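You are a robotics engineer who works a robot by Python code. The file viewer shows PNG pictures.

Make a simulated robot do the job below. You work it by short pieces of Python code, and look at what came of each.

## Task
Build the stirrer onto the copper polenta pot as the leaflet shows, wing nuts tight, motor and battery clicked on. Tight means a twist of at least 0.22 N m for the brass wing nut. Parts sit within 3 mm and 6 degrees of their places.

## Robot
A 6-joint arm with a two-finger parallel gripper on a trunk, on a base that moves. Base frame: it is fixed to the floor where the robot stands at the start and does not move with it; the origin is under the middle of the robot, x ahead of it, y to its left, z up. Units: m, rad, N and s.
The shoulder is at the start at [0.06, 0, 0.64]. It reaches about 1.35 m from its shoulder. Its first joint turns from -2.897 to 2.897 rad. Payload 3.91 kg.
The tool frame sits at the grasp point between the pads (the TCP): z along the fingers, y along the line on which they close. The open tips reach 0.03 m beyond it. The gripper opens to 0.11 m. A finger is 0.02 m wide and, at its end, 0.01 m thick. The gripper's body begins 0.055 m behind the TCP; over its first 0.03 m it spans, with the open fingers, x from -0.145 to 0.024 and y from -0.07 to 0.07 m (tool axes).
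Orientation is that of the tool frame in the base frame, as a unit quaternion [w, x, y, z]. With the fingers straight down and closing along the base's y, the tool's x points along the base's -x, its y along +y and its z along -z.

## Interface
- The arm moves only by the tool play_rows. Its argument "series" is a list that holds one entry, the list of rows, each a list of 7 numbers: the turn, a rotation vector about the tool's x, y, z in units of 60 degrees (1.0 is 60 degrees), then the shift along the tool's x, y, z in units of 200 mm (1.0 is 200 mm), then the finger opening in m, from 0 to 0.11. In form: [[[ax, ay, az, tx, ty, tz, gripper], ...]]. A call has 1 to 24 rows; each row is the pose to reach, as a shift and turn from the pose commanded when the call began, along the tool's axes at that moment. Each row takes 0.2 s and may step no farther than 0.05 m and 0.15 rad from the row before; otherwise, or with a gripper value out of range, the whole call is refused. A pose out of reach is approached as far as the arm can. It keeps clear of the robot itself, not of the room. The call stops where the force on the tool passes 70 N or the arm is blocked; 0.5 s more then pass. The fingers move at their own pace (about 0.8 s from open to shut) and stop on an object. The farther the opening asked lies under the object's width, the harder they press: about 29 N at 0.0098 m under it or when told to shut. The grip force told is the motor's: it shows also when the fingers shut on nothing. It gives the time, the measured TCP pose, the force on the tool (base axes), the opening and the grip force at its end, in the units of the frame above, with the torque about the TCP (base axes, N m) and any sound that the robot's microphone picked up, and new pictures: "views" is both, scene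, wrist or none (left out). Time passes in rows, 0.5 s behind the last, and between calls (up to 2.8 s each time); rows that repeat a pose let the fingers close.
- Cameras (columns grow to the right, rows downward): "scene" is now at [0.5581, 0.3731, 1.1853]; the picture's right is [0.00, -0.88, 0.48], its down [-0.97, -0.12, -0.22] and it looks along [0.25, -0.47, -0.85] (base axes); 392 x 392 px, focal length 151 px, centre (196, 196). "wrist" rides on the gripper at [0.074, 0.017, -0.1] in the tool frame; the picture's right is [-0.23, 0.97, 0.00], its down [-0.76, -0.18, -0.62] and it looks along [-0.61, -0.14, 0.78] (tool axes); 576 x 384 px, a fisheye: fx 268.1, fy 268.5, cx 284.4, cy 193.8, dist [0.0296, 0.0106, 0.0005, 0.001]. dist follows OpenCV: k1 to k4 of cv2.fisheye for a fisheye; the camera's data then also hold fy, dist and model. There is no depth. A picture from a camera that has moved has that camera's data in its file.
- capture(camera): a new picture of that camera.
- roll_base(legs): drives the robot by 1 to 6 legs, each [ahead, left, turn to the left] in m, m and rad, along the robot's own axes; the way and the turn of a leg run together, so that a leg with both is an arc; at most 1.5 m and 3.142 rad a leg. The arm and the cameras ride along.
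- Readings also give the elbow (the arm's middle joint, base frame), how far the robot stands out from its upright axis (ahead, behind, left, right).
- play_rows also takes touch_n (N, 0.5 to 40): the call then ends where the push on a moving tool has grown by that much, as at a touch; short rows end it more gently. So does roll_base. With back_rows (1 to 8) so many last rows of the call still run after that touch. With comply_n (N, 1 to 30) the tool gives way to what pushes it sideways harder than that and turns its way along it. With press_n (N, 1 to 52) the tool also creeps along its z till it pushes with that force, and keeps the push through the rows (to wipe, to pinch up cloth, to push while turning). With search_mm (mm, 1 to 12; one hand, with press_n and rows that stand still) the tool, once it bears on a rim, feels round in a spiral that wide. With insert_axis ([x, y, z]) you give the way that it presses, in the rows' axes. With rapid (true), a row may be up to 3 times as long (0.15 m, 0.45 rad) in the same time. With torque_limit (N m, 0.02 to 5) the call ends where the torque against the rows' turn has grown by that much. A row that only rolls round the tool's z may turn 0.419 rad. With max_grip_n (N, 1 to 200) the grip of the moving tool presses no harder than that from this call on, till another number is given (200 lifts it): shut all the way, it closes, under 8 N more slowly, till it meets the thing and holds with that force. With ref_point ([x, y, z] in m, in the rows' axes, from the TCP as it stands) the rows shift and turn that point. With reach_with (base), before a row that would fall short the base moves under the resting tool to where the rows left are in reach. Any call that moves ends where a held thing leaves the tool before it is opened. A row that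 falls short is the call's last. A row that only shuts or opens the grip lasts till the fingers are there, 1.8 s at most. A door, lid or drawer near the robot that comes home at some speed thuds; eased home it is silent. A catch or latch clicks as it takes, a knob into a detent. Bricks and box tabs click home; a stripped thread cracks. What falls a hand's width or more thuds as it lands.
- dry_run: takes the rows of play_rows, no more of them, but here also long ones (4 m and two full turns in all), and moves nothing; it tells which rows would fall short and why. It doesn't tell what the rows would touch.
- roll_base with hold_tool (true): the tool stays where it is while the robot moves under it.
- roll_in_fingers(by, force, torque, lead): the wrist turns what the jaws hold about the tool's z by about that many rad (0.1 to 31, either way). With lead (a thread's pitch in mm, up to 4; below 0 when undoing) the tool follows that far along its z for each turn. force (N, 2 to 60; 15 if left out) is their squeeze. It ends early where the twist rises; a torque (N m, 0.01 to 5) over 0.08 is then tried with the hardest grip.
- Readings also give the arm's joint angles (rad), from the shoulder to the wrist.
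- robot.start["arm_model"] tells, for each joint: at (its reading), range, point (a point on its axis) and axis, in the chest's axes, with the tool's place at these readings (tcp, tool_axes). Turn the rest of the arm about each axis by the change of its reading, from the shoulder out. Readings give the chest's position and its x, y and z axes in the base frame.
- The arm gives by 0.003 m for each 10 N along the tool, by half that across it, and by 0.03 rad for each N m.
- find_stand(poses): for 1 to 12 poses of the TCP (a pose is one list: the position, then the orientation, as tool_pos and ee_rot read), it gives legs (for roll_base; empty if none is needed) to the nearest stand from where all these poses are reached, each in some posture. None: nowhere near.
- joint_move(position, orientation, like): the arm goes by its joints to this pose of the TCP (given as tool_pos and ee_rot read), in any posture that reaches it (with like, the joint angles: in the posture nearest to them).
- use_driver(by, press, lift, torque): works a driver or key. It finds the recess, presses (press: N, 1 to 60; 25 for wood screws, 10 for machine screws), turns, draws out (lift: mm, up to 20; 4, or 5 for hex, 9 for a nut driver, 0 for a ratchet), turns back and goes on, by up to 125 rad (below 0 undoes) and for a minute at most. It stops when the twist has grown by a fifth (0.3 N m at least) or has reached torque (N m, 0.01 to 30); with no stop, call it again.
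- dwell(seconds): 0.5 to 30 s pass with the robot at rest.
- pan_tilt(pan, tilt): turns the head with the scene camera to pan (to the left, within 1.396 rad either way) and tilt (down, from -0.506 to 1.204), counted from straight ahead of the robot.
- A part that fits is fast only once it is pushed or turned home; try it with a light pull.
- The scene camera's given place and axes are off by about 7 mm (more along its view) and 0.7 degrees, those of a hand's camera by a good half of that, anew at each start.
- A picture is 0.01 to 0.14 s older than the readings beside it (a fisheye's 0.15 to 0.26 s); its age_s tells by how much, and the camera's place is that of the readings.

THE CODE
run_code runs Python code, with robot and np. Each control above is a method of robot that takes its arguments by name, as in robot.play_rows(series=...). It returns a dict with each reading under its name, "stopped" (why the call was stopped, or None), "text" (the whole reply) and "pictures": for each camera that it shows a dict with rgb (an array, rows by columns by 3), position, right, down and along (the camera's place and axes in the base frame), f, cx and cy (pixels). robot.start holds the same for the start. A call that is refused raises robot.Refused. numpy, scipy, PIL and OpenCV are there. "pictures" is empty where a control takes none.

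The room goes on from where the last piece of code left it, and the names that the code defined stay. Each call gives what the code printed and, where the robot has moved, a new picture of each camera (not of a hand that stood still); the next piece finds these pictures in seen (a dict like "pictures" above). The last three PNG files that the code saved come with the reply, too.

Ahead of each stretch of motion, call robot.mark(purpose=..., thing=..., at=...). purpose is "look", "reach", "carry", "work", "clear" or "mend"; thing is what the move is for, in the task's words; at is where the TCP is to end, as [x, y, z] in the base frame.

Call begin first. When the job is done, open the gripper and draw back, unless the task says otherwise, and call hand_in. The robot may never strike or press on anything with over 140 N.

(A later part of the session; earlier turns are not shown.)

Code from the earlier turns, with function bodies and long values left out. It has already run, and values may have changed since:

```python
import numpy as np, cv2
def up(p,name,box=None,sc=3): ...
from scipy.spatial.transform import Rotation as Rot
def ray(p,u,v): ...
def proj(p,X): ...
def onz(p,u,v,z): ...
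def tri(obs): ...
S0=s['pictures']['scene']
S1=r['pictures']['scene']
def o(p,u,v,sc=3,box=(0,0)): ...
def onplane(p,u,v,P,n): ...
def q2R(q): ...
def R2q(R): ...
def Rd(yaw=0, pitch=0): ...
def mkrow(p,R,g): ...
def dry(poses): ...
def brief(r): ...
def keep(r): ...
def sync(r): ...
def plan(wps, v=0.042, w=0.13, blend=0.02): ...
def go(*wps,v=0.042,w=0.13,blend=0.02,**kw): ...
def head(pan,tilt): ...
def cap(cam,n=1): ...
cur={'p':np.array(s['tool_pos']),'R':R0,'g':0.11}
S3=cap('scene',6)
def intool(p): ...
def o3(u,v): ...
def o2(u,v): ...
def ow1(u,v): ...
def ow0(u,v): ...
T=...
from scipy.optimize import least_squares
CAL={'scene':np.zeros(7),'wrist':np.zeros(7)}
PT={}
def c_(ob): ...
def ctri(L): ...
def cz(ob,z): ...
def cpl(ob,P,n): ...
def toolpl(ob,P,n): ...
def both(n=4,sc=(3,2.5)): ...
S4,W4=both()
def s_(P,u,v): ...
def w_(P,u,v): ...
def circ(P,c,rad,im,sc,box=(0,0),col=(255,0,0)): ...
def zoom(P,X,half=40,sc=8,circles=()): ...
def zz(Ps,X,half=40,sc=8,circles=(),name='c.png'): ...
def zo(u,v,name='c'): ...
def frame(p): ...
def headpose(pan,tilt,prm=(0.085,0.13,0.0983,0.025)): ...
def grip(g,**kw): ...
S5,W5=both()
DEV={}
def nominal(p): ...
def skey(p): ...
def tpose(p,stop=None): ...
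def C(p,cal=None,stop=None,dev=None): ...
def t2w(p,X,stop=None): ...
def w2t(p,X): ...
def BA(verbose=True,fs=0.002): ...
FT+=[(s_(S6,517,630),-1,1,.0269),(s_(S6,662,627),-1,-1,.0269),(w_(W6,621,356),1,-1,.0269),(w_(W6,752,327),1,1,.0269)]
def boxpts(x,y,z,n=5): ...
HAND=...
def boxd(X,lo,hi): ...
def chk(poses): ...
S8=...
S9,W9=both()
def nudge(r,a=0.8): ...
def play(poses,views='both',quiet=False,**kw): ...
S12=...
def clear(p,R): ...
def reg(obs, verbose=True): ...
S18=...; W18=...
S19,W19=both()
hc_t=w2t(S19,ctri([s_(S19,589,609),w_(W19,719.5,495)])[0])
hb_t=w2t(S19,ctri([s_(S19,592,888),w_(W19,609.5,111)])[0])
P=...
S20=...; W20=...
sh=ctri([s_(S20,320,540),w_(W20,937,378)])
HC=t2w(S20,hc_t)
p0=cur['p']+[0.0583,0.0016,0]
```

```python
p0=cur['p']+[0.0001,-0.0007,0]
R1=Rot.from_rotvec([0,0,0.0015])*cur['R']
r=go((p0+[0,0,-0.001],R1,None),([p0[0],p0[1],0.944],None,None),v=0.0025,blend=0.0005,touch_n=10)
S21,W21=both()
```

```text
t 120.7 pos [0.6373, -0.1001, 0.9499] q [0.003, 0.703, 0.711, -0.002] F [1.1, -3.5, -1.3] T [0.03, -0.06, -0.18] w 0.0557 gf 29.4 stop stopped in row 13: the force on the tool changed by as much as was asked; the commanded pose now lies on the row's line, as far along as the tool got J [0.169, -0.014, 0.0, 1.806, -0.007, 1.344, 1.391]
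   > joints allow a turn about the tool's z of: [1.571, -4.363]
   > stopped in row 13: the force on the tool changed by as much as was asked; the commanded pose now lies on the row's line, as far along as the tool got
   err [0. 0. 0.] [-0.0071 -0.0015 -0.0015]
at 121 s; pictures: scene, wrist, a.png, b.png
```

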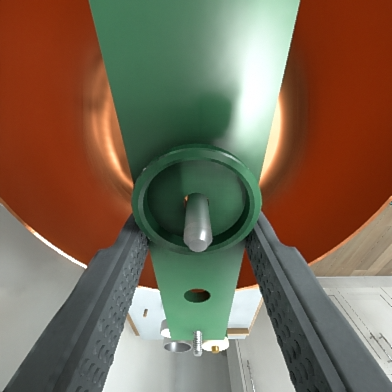

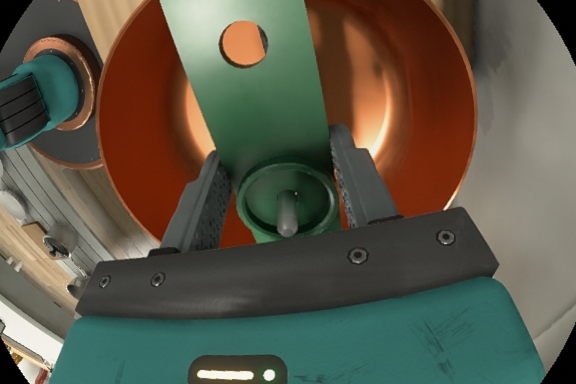

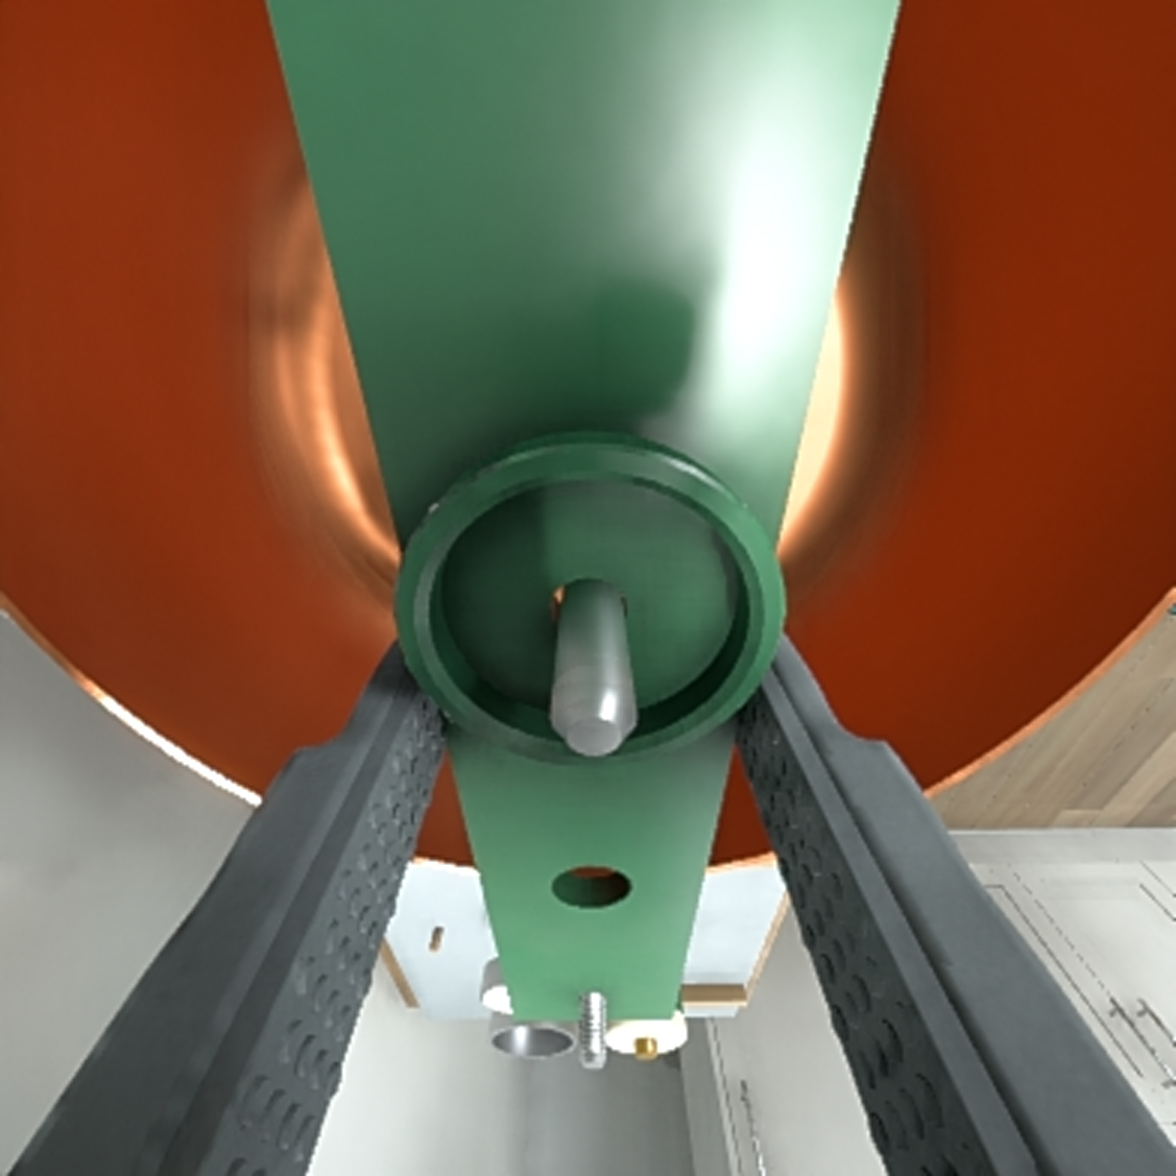

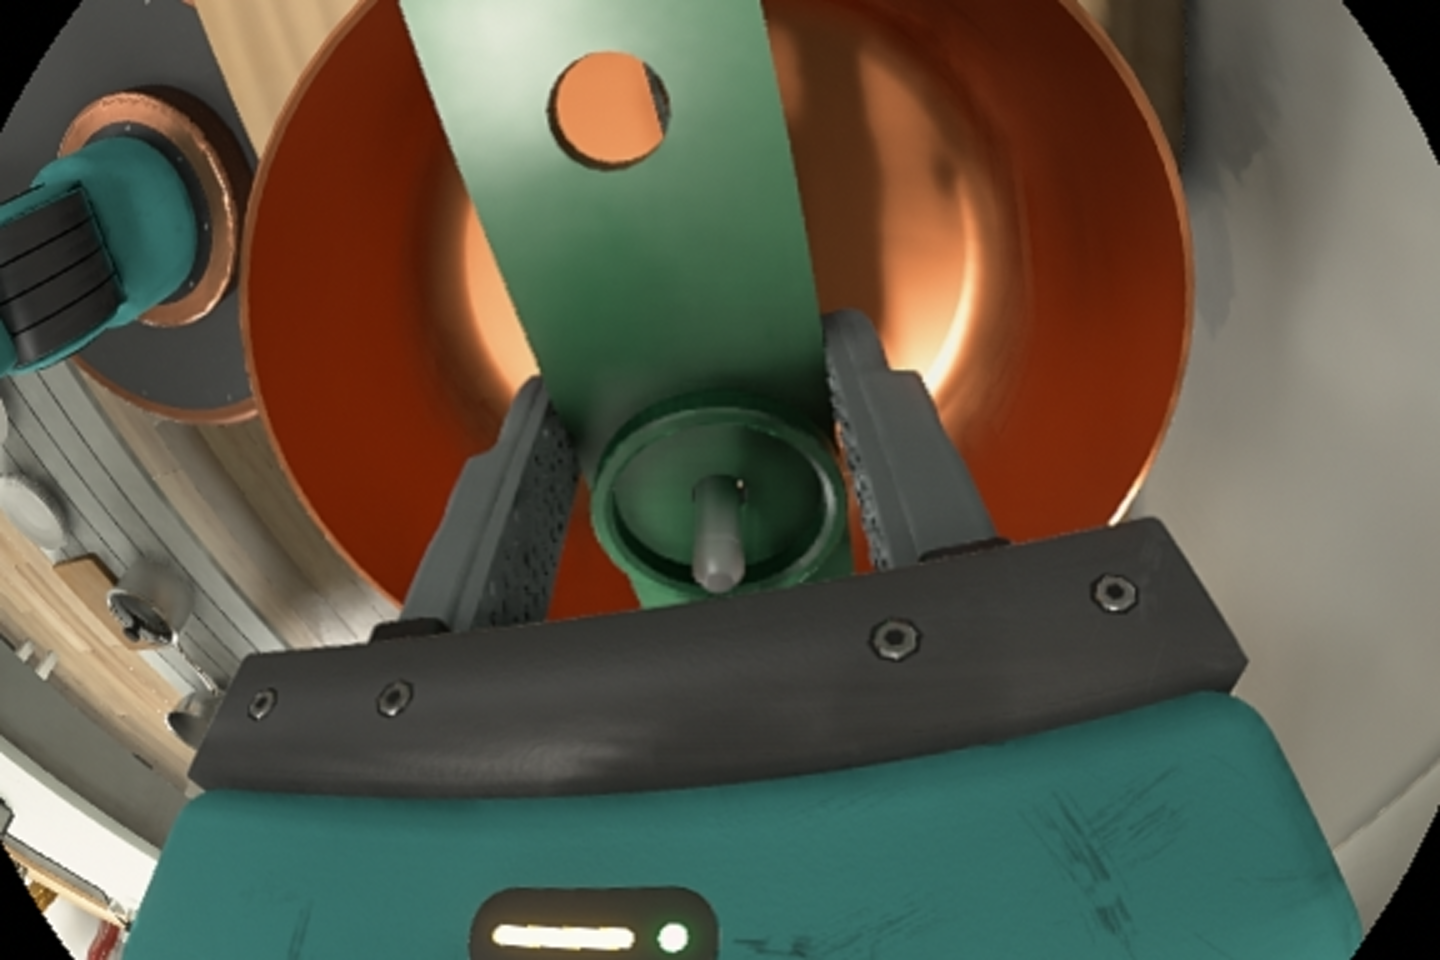

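```python
HAND['cam']=np.array([0.079,0.018,-0.108])+0.026*Rot.random(300,random_state=1).apply([0,0,1.])
HAND['body']=boxpts((-.022,.022),(-.058,.058),(-.14,-.054))
print('w1 hub',ctri([w_(W19,1109.5,187),w_(W18,1008.5,127),s_(S12,878,437),w_(W9,251,194)]))
print('w1 tips',ctri([w_(W19,1205,226),w_(W18,1082,152),s_(S12,798,408)]),ctri([w_(W19,1021,159),w_(W18,942,107),s_(S12,973,475)]))
print('w2 tips',ctri([s_(S4,427,297),s_(S5,205,258)]),cz(s_(S4,574,206),0.830),cz(s_(S4,427,297),0.830))
n1=PT['wing1'];n2=PT['wing2'];print(n1,n2)
zz([S5],n2,80,6,[(n2,0.0105),([n2[0],n2[1],0.812],0.0105),(n2,0.0045)])
zz([W19,S12],n1,45,7,[(n1,0.0105),([n1[0],n1[1],0.812],0.0105),([n1[0],n1[1],0.83],0.024)],name='d.png')
up(S21,'e.png',box=(178,322,218,362),sc=16)
SL=np.array([0.6362,0.029,0.951]);SR=np.array([0.6397,-0.277,0.951])
for pi in (20,25,30):
  for nm,Sx in (('L',SL),('R',SR)):
    print(pi,nm,[(y,int(1000*min(min(clear(np.array([Sx[0],Sx[1],z])-Rd(y,pi).apply([0.001,0,0.03]),Rd(y,pi)).values()) for z in (0.941,0.957)))) for y in (105,95,90,80,60,40,20,0,-20,-40,-60,-80,-90,-95,-105)])
```

```text
w1 hub (array([0.6155, 0.3277, 0.8235]), [0.4, 0.8, 0.1, 0.3])
w1 tips (array([0.6375, 0.3196, 0.8277]), [0.4, 0.9, 0.8]) (array([0.5939, 0.3359, 0.829 ]), [1.3, 1.3, 0.3])
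w2 tips (array([0.6322, 0.1171, 0.8329]), [0.2, 0.2]) [0.593  0.1062 0.83  ] [0.6331 0.117  0.83  ]
[0.6161 0.3276 0.8245] [0.613  0.112  0.8249]
20 L [(105, -1), (95, 8), (90, 13), (80, 16), (60, 11), (40, 4), (20, 4), (0, 11), (-20, 4), (-40, 4), (-60, 11), (-80, 15), (-90, 12), (-95, 6), (-105, -2)]
20 R [(105, -1), (95, 8), (90, 14), (80, 16), (60, 11), (40, 4), (20, 4), (0, 11), (-20, 4), (-40, 4), (-60, 12), (-80, 16), (-90, 13), (-95, 7), (-105, -3)]
25 L [(105, -4), (95, 7), (90, 13), (80, 18), (60, 17), (40, 12), (20, 15), (0, 23), (-20, 14), (-40, 12), (-60, 17), (-80, 17), (-90, 12), (-95, 5), (-105, -6)]
25 R [(105, -4), (95, 7), (90, 8), (80, 11), (60, 17), (40, 13), (20, 15), (0, 24), (-20, 15), (-40, 13), (-60, 18), (-80, 17), (-90, 12), (-95, 5), (-105, -5)]
30 L [(105, -8), (95, 6), (90, 13), (80, 19), (60, 23), (40, 21), (20, 26), (0, 35), (-20, 25), (-40, 21), (-60, 23), (-80, 19), (-90, 12), (-95, 4), (-105, -9)]
30 R [(105, -3), (95, -3), (90, -1), (80, 4), (60, 23), (40, 22), (20, 26), (0, 35), (-20, 26), (-40, 22), (-60, 23), (-80, 19), (-90, 12), (-95, 4), (-105, -9)]
at 121 s; pictures: c.png, d.png, e.png
```

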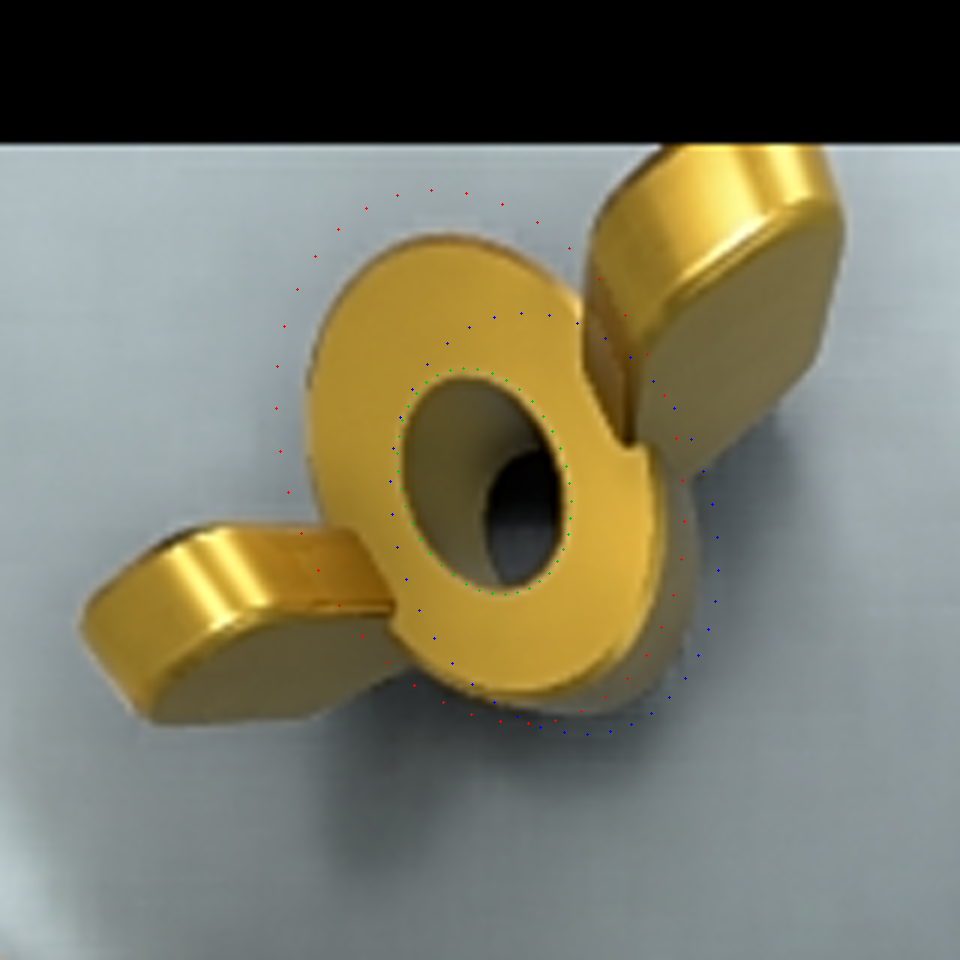

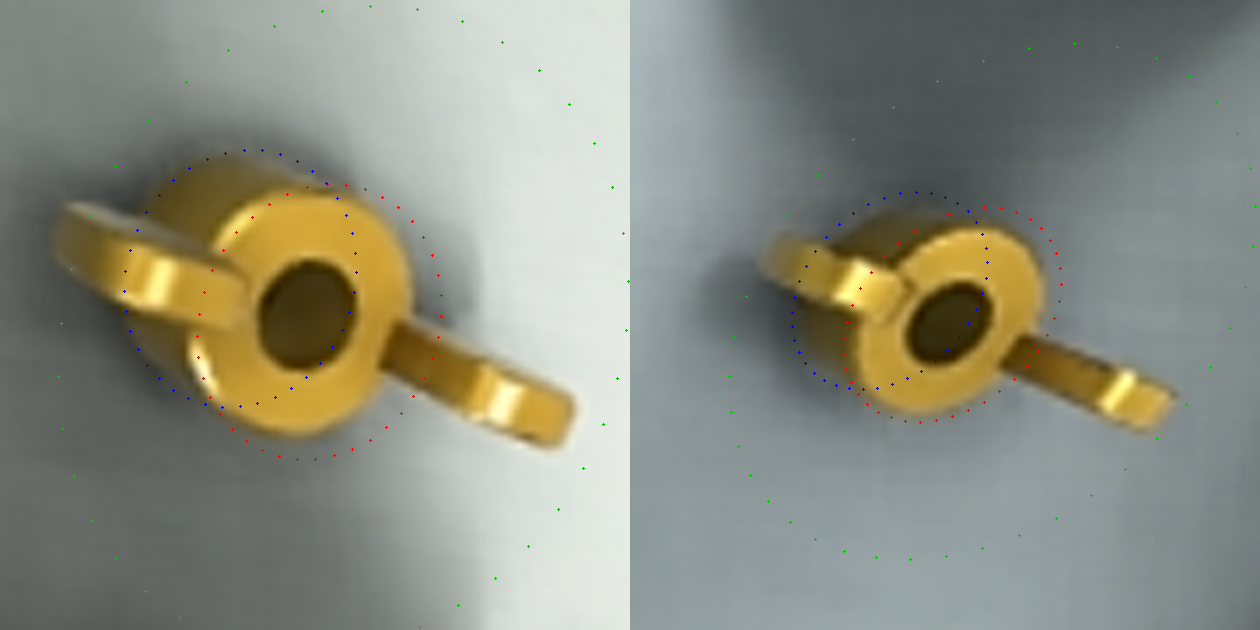

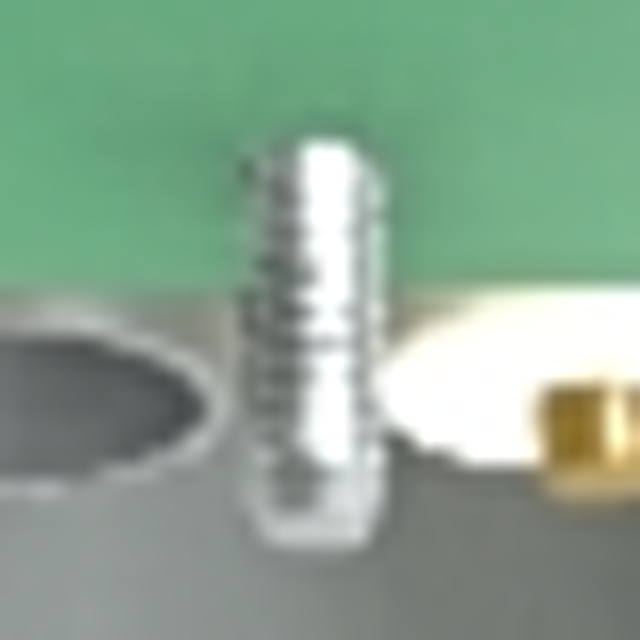

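```python
CYL={'thermo':(0.675,0.136,0.019,0.904),'funnel':(0.675,0.237,0.031,0.893),'motor':(0.598,0.2673,0.031,0.879),'knob':(0.598,0.2673,0.009,0.89),'shaft':(0.638,-0.124,0.006,0.962),'sL':(0.636,0.029,0.005,0.952),'sR':(0.6397,-0.277,0.005,0.952),'pot':(0.638,-0.124,0.128,0.921),'batt':(0.682,0.425,0.026,0.85)}
BOX={'bridge':([0.607,-0.297,0.89],[0.668,0.048,0.936])}
clear0=clear
def clear2(p,R):
    out={}
    X=np.array(p)+R.apply(np.vstack(list(HAND.values())))
    for k,(x,y,rad,z) in CYL.items():
        a=np.hypot(X[:,0]-x,X[:,1]-y)-rad;b=X[:,2]-z;out[k]=float((np.hypot(np.maximum(a,0),np.maximum(b,0))+np.minimum(np.maximum(a,b),0)).min())
    for k,(lo,hi) in BOX.items(): out[k]=float(boxd(X,lo,hi).min())
    out.update(clear(p,R));return out
def chk(poses):
    Q=[]
    for a,b in zip([(cur['p'],cur['R'])]+list(poses[:-1]),poses):
        for t in (0.5,1): Q.append((a[0]+t*(b[0]-a[0]),a[1]*Rot.from_rotvec(t*(a[1].inv()*b[1]).as_rotvec())))
    cs=[clear2(p,R) for p,R in Q];m={k:round(min(c[k] for c in cs),4) for k in cs[0]};print('clear',{k:v for k,v in m.items() if v<0.03},len(poses));return min(m.values())
G=np.array([0.003,0,0.03]);PI=24
def npose(X,yaw): R=Rd(yaw,PI);return np.array(X)-R.apply(G),R
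pg,Rg=npose([n2[0],n2[1],0.817],3)
back=-Rg.apply([0,0,1.])
robot.mark(purpose="clear",thing="green bridge",at=[0.63,-0.1,1.02])
r=grip(0.068,views=None)
P=plan([([0.636,-0.1,1.02],None,None),([0.56,0.02,1.03],Rd(-55,16),0.045),(pg+back*0.11,Rg,0.032),(pg+back*0.045,None,None)],blend=0.02)
if chk(P)>0.007:
    robot.mark(purpose="reach",thing="brass wing nut",at=[float(x) for x in pg])
    r=play(P);print(r['stands out'])
    S22,W22=both()
    zz([S22,W22],n2,40,8,[(n2,0.0092)])
```

```text
t 122.1 pos [0.6377, -0.0997, 0.9502] q [0.002, 0.702, 0.712, -0.001] F [0.1, -0.3, 0.0] T [0.0, 0.05, -0.02] w 0.0678 gf 0.1 stop None J [0.169, -0.012, 0.0, 1.806, -0.005, 1.344, 1.391]
   > mean force: [0.46, -1.13, -0.78]
   > joints allow a turn about the tool's z of: [1.571, -4.363]
   err [0.4 0.4 0.3] [-0.0042 -0.0014  0.0013]
clear {'bridge': 0.0229, 'body': 0.0142, 'cam': 0.0282, 'wrist': 0.0264} 18
t 126.4 pos [0.5867, 0.1113, 0.8871] q [0.21, -0.025, 0.977, 0.006] F [0.3, -0.2, -0.7] T [-0.01, 0.02, -0.01] w 0.0312 gf 0.0 stop None J [-0.239, -0.202, 0.0, 2.142, -0.11, 0.787, 0.25]
   > joints allow a turn about the tool's z of: [2.618, -3.142]
   err [1.4 0.8 0.4] [ 0.0015 -0.0045 -0.0009]
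[0.65, 0.305, 0.305, 0.305]
at 126 s; pictures: scene, wrist, a.png, b.png, c.png
```

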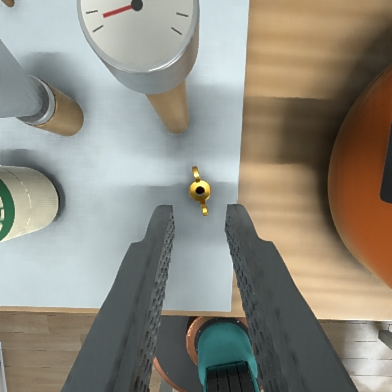

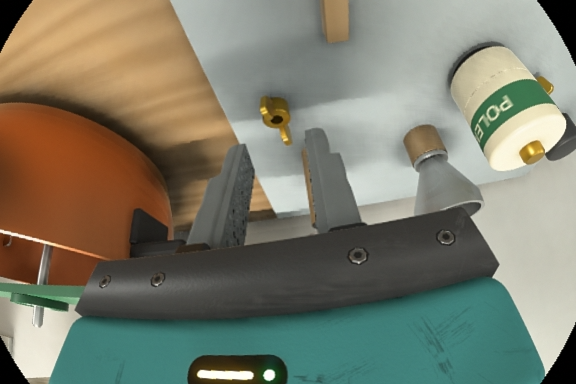

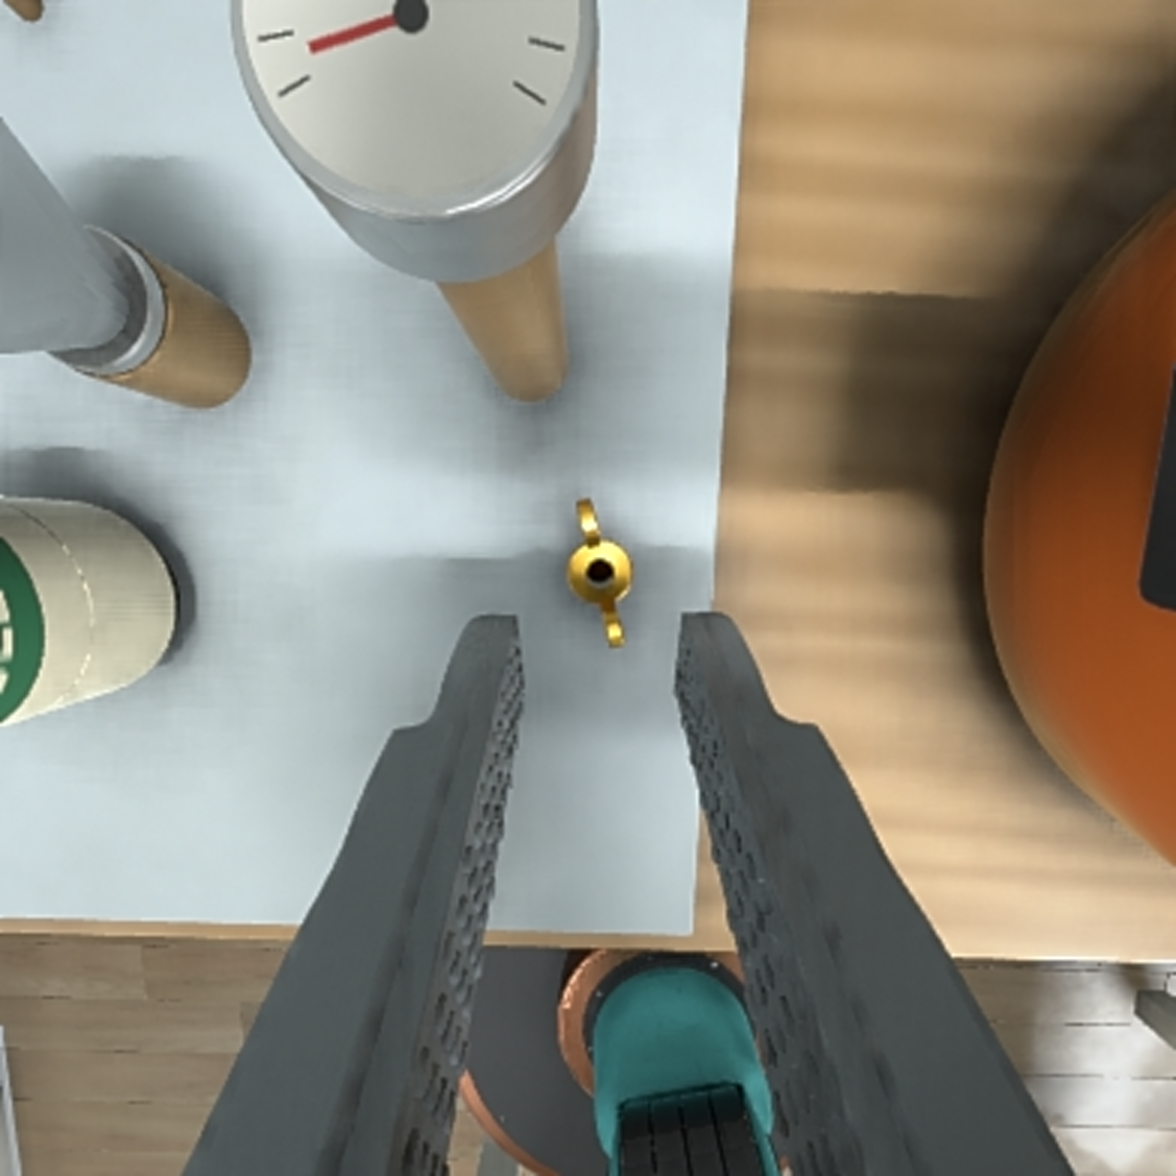

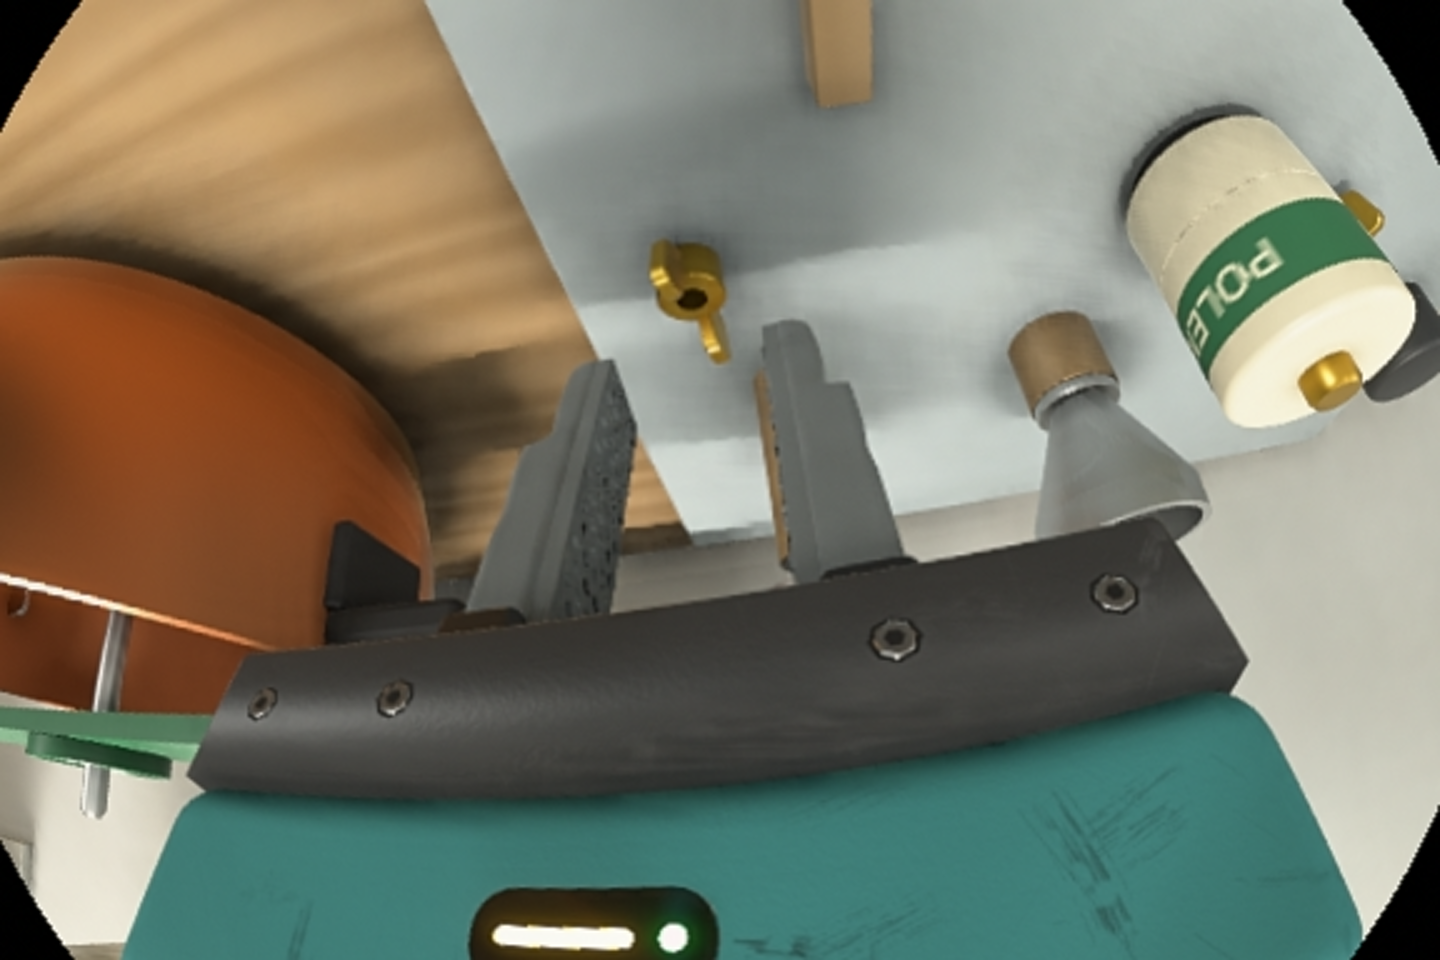

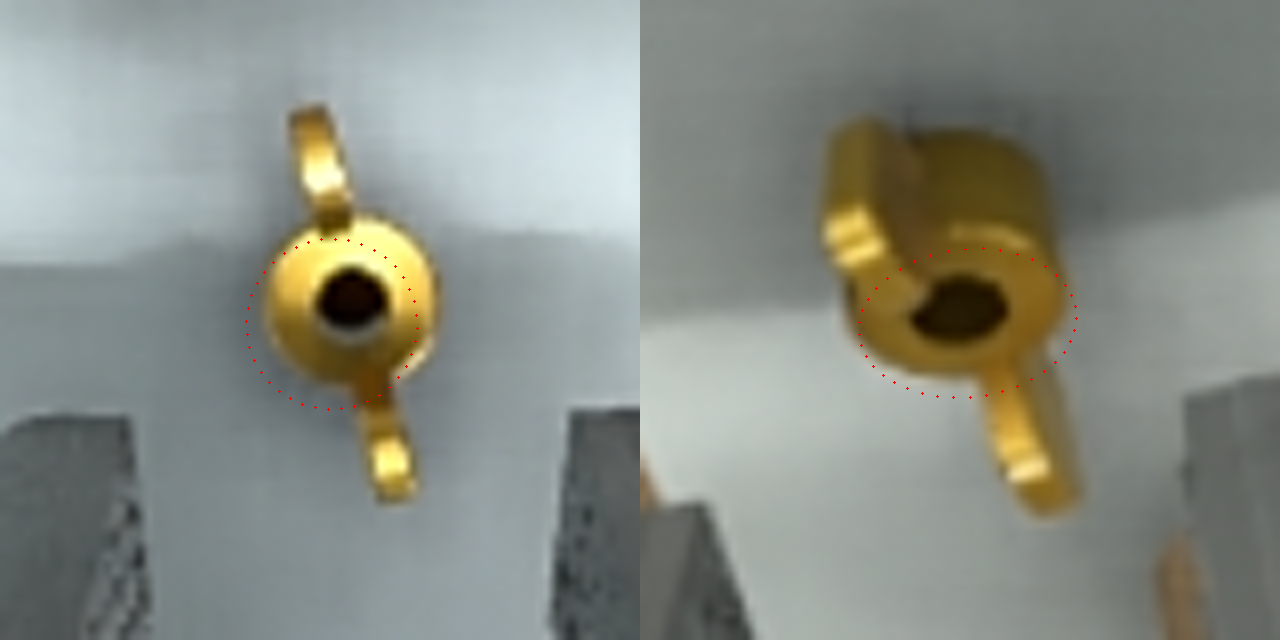

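```python
FT+=[(zo(128,416),-1,1,.0312),(zo(570,410),-1,-1,.0312)]
T['wing2']+=[zo(351,301),zo(957,308)];T['thermo']+=[s_(S22,411,13)];T['motor']+=[w_(W22,1335,396)]
def fit_dev(P):
    L=[(PT[k],ob) for k in T for ob in T[k] if ob[0] is P];F=[f for f in FT if f[0][0] is P];P2=dict(P);P2['dev']='x'
    def f(x):
        st={skey(P):x[6:]};c=C(P2,None,st,{'x':x[:6]})
        return np.r_[np.ravel([proj(c,X)-ob[1:] for X,ob in L])/.4,np.ravel([proj(c,t2w(P,[sx*.0095,sy*(w/2+.001),.0285],st))-ob[1:] for ob,sx,sy,w in F])/.4,x[:6]/[.01,.01,.01,.03,.03,.03],x[6:]/[.001,.001,.001,.002,.002,.002]]
    so=least_squares(f,np.zeros(12),x_scale=.001);c=C(P);M=np.c_[c['right'],c['down'],c['along']]
    print(len(L),len(F),so.x[:6]+CAL['scene'][:6],'world',M@(so.x[:3]+CAL['scene'][:3]),'along',c['along'],round(so.cost,1))
for P in (S0,S1,S3,S4,S5,S8,S18,S22): fit_dev(P)
print(S22['head'],intool(S22))
```

```text
19 0 [-0.0001  0.003  -0.014   0.007  -0.0067  0.0093] world [-0.0065  0.0062  0.0112] along [ 0.2529 -0.4627 -0.8497] 6.7
13 0 [-0.0013 -0.0002 -0.0143  0.0025 -0.0031  0.0077] world [-0.0054  0.0128  0.0036] along [ 0.3907 -0.8575 -0.3347] 4.7
12 4 [-0.0015  0.004  -0.0139  0.0068 -0.0061  0.01  ] world [-0.0055  0.0015  0.0133] along [ 0.1099  0.0031 -0.9939] 5.9
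9 2 [-0.0002  0.0004 -0.0153  0.0048 -0.0037  0.0094] world [-0.0011 -0.0074  0.0134] along [ 0.0854  0.5062 -0.8582] 2.3
2 0 [-0.0004  0.0007 -0.0138  0.0062 -0.0054  0.013 ] world [-0.0007 -0.0064  0.0122] along [ 0.0889  0.5025 -0.86  ] 0.0
11 0 [ 0.0004  0.0008 -0.0146  0.0049 -0.0037  0.0097] world [-0.0004 -0.0044  0.0139] along [ 0.0006  0.3519 -0.936 ] 1.9
5 0 [-0.0056  0.0007 -0.0142  0.0078  0.0295  0.0264] world [ 0.0057 -0.0065  0.0126] along [-0.0095  0.5074 -0.8616] 13.4
2 2 [-0.0023  0.0044 -0.0146  0.0145  0.0005  0.0103] world [-0.0029  0.0021  0.015 ] along [-0.1114 -0.0029 -0.9938] 0.5
[-0.002, 0.541] (array([-0.0559,  0.0004, -0.0328]), array([ 0.5158, -0.0022,  0.8567]))
at 126 s; pictures: none, as the robot has not moved
```

```python
def fixS(L,Rr,w):
    P=L[0];key=P.setdefault('dev','k%d'%id(P))
    def f(x):
        c=C(P,None,None,{key:np.r_[x,0,0,0,0]})
        return np.ravel([proj(c,t2w(P,[-.0095,sy*(w/2+.001),.0285]))-ob[1:] for ob,sy in ((L,1),(Rr,-1))])
    so=least_squares(f,np.zeros(2),x_scale=.001);DEV[key]=np.r_[so.x,0,0,0,0];print('dev',so.x,np.round(so.fun,1))
FT=FT[:-2]
for k in T: T[k]=[x for x in T[k] if x[0] is not S22 and x[0] is not W22]
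fixS(zo(128,416),zo(570,410),0.0312)
n,e=ctri([zo(351,301),zo(957,308)]);print(n,e)
nudge(r,1)
pg,Rg=npose([n[0],n[1],n[2]-0.0075],3)
P=plan([(pg+back*0.03,Rg,None),(pg,None,None)],v=0.006,blend=0.001)
if chk(P)>0.006:
    r=play(P,touch_n=4,views=None)
    if not r['stopped']: r=grip(0.0)
    S23,W23=both()
    zz([S23,W23],n,45,7,[(n,0.0092)])
```

```text
dev [-0.0018  0.003 ] [ 0.1 -0.1 -0.1  0.1]
[0.6125 0.1114 0.8233] [0.1, 0.1]
clear {'thermo': 0.0072, 'bridge': 0.0057} 10
at 126 s; pictures: none, as the robot has not moved
```

```python
r=play(P,touch_n=3.5,views=None)
if not r['stopped']: r=grip(0.0)
S23,W23=both()
zz([S23,W23],n,45,7,[(n,0.0092)])
```

```text
t 128.9 pos [0.6029, 0.1109, 0.8434] q [0.21, -0.025, 0.977, 0.006] F [0.1, 0.8, -0.2] T [0.01, 0.01, 0.01] w 0.0312 gf 0.1 stop None J [-0.229, -0.15, 0.0, 2.178, -0.115, 0.698, 0.251]
   > joints allow a turn about the tool's z of: [2.618, -3.142]
   err [-0.1 -0.1 -1. ] [ 0.0015 -0.0045 -0.0009]
t 129.4 pos [0.6025, 0.1094, 0.8447] q [0.209, -0.025, 0.978, 0.006] F [-0.3, -1.0, 0.1] T [0.01, -0.01, 0.0] w 0.018 gf 28.5 stop None J [-0.227, -0.15, 0.0, 2.178, -0.113, 0.698, 0.248]
   > mean force: [-0.04, -0.1, 0.41]
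   > joints allow a turn about the tool's z of: [2.618, -3.142]
   err [-0.5 -1.6  0.3] [ 0.0014 -0.0022 -0.001 ]
at 129 s; pictures: scene, wrist, a.png, b.png, c.png
```

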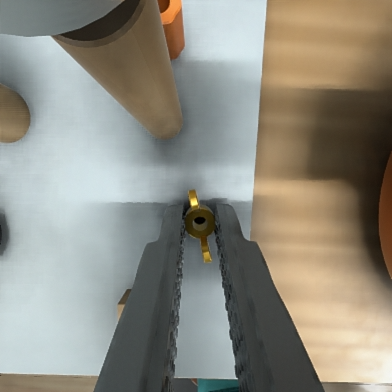

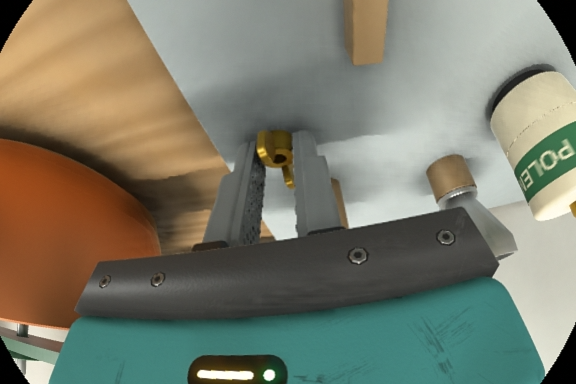

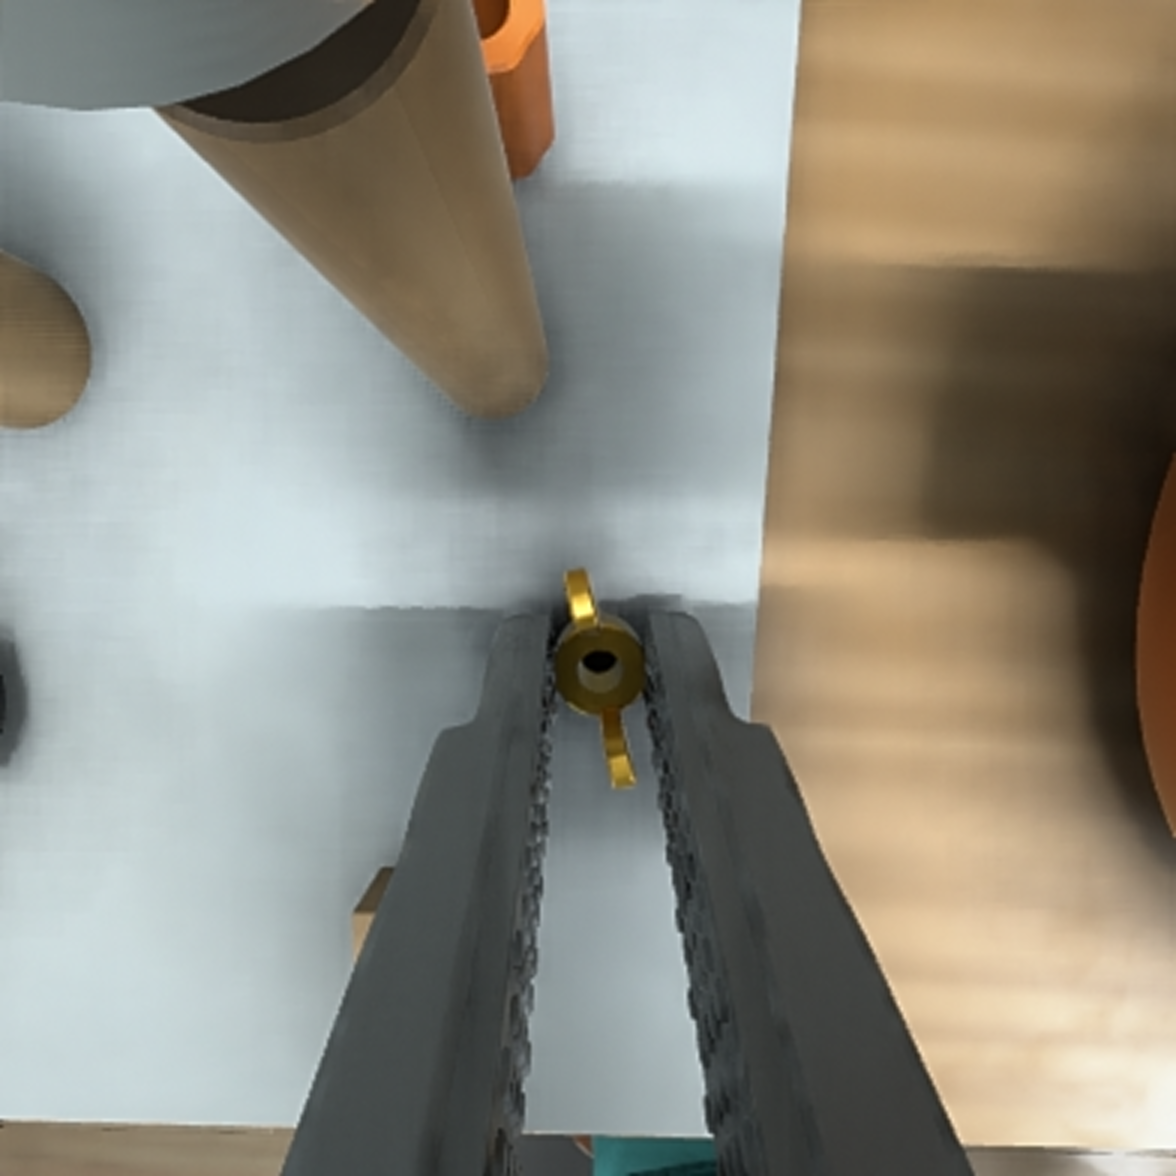

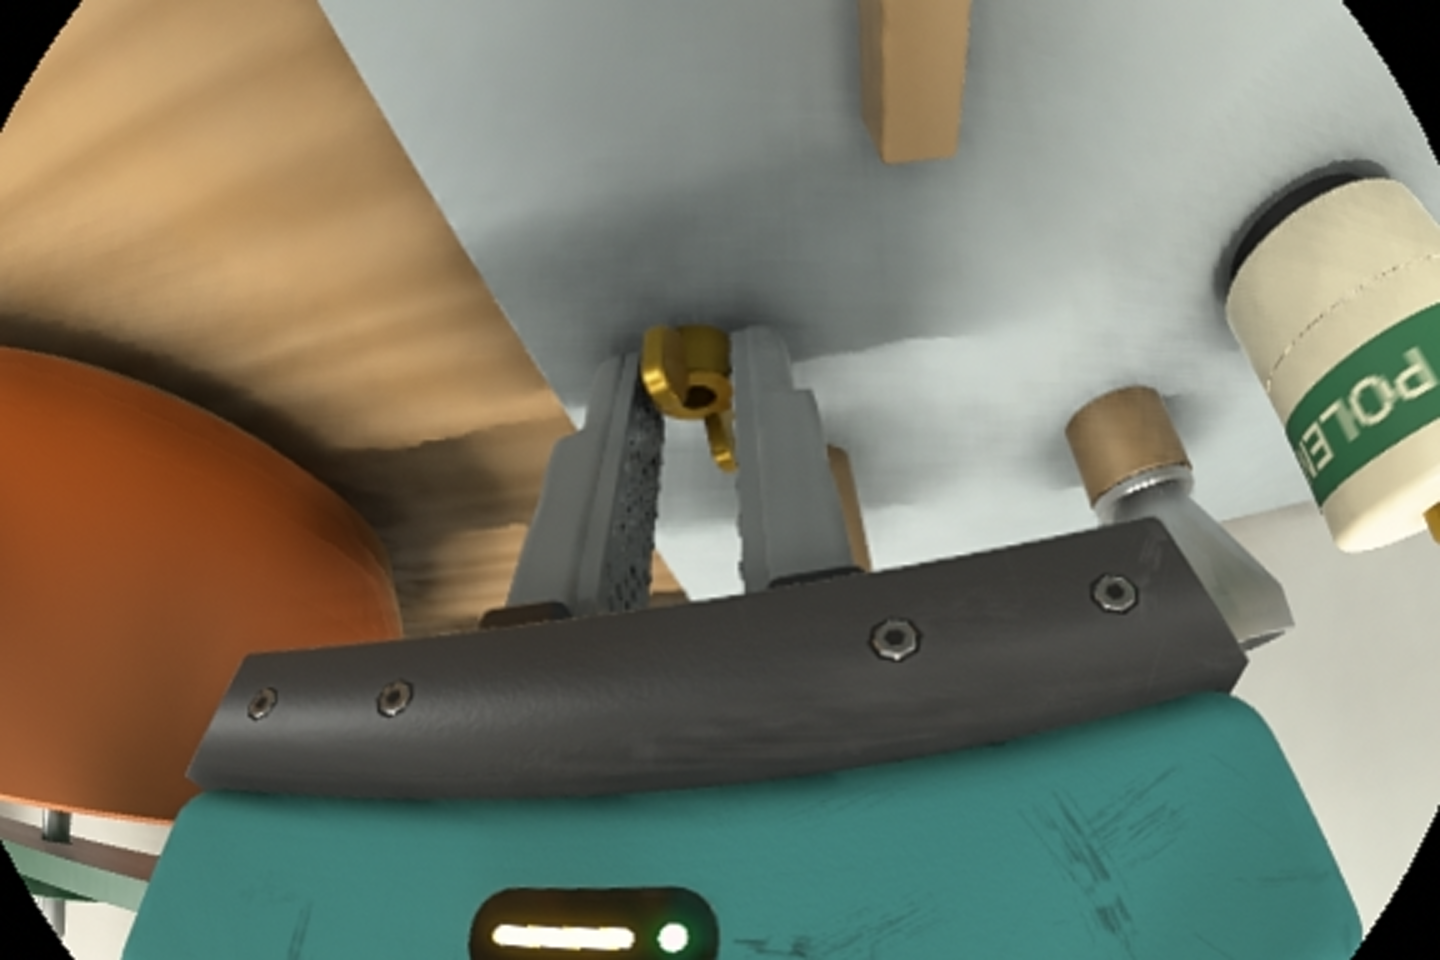

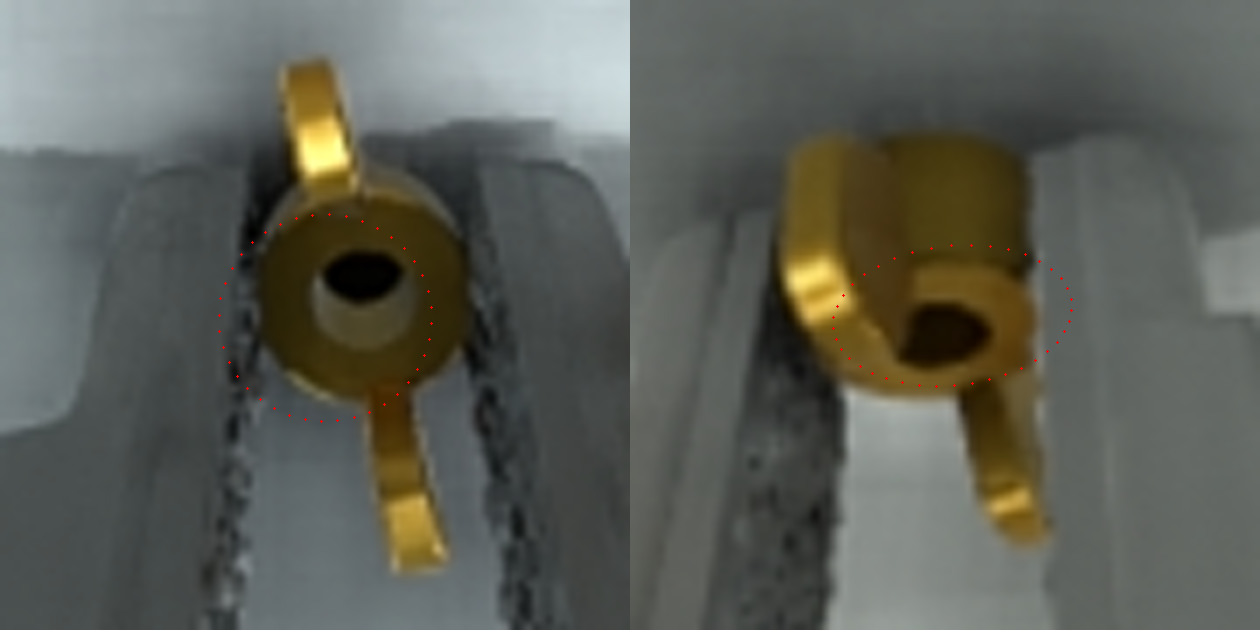

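```python
S23['dev']=S22['dev']
nt,e=ctri([zo(364,300),zo(939,335)]);NT=w2t(S23,nt);print(NT,e)
dn_t=Rg.inv().apply([0,0,-1.]);NB=NT+0.0115*dn_t;NB[1]=0;print(NB)
def bpose(X,yaw): R=Rd(yaw,PI);return np.array(X)-R.apply(NB),R
ph,Rh=bpose([SL[0],SL[1],0.966],88)
P=plan([(pg+back*0.12,None,None),([0.575,0.06,1.01],Rd(50,PI),None),(ph+[-0.008,0,0.018],Rh,None),(ph,None,None)],blend=0.015,v=0.035)
if chk(P[2:])>0.005:
    robot.mark(purpose="carry",thing="brass wing nut",at=[float(x) for x in ph-[0,0,0.018]])
    r=play(P);print(r['stands out'])
    S24,W24=both()
    zz([S24,W24],t2w(S24,NB),45,7)
```

```text
[-0.0004  0.0002  0.0216] [0.3, 0.3]
[0.0043 0.     0.0322]
clear {'bridge': 0.019, 'body': 0.014} 15
t 133.3 pos [0.6349, 0.0197, 0.997] q [0.15, -0.679, 0.704, 0.142] F [0.9, -0.6, -0.5] T [0.02, 0.03, -0.01] w 0.018 gf 28.9 stop None J [0.11, -0.037, 0.0, 1.777, 0.421, 1.44, -1.709]
   > joints allow a turn about the tool's z of: [4.712, -1.222]
   err [-1.  -0.1 -0.1] [-0.0028 -0.0037 -0.002 ]
[0.691, 0.305, 0.305, 0.305]
at 133 s; pictures: scene, wrist, a.png, b.png, c.png
```

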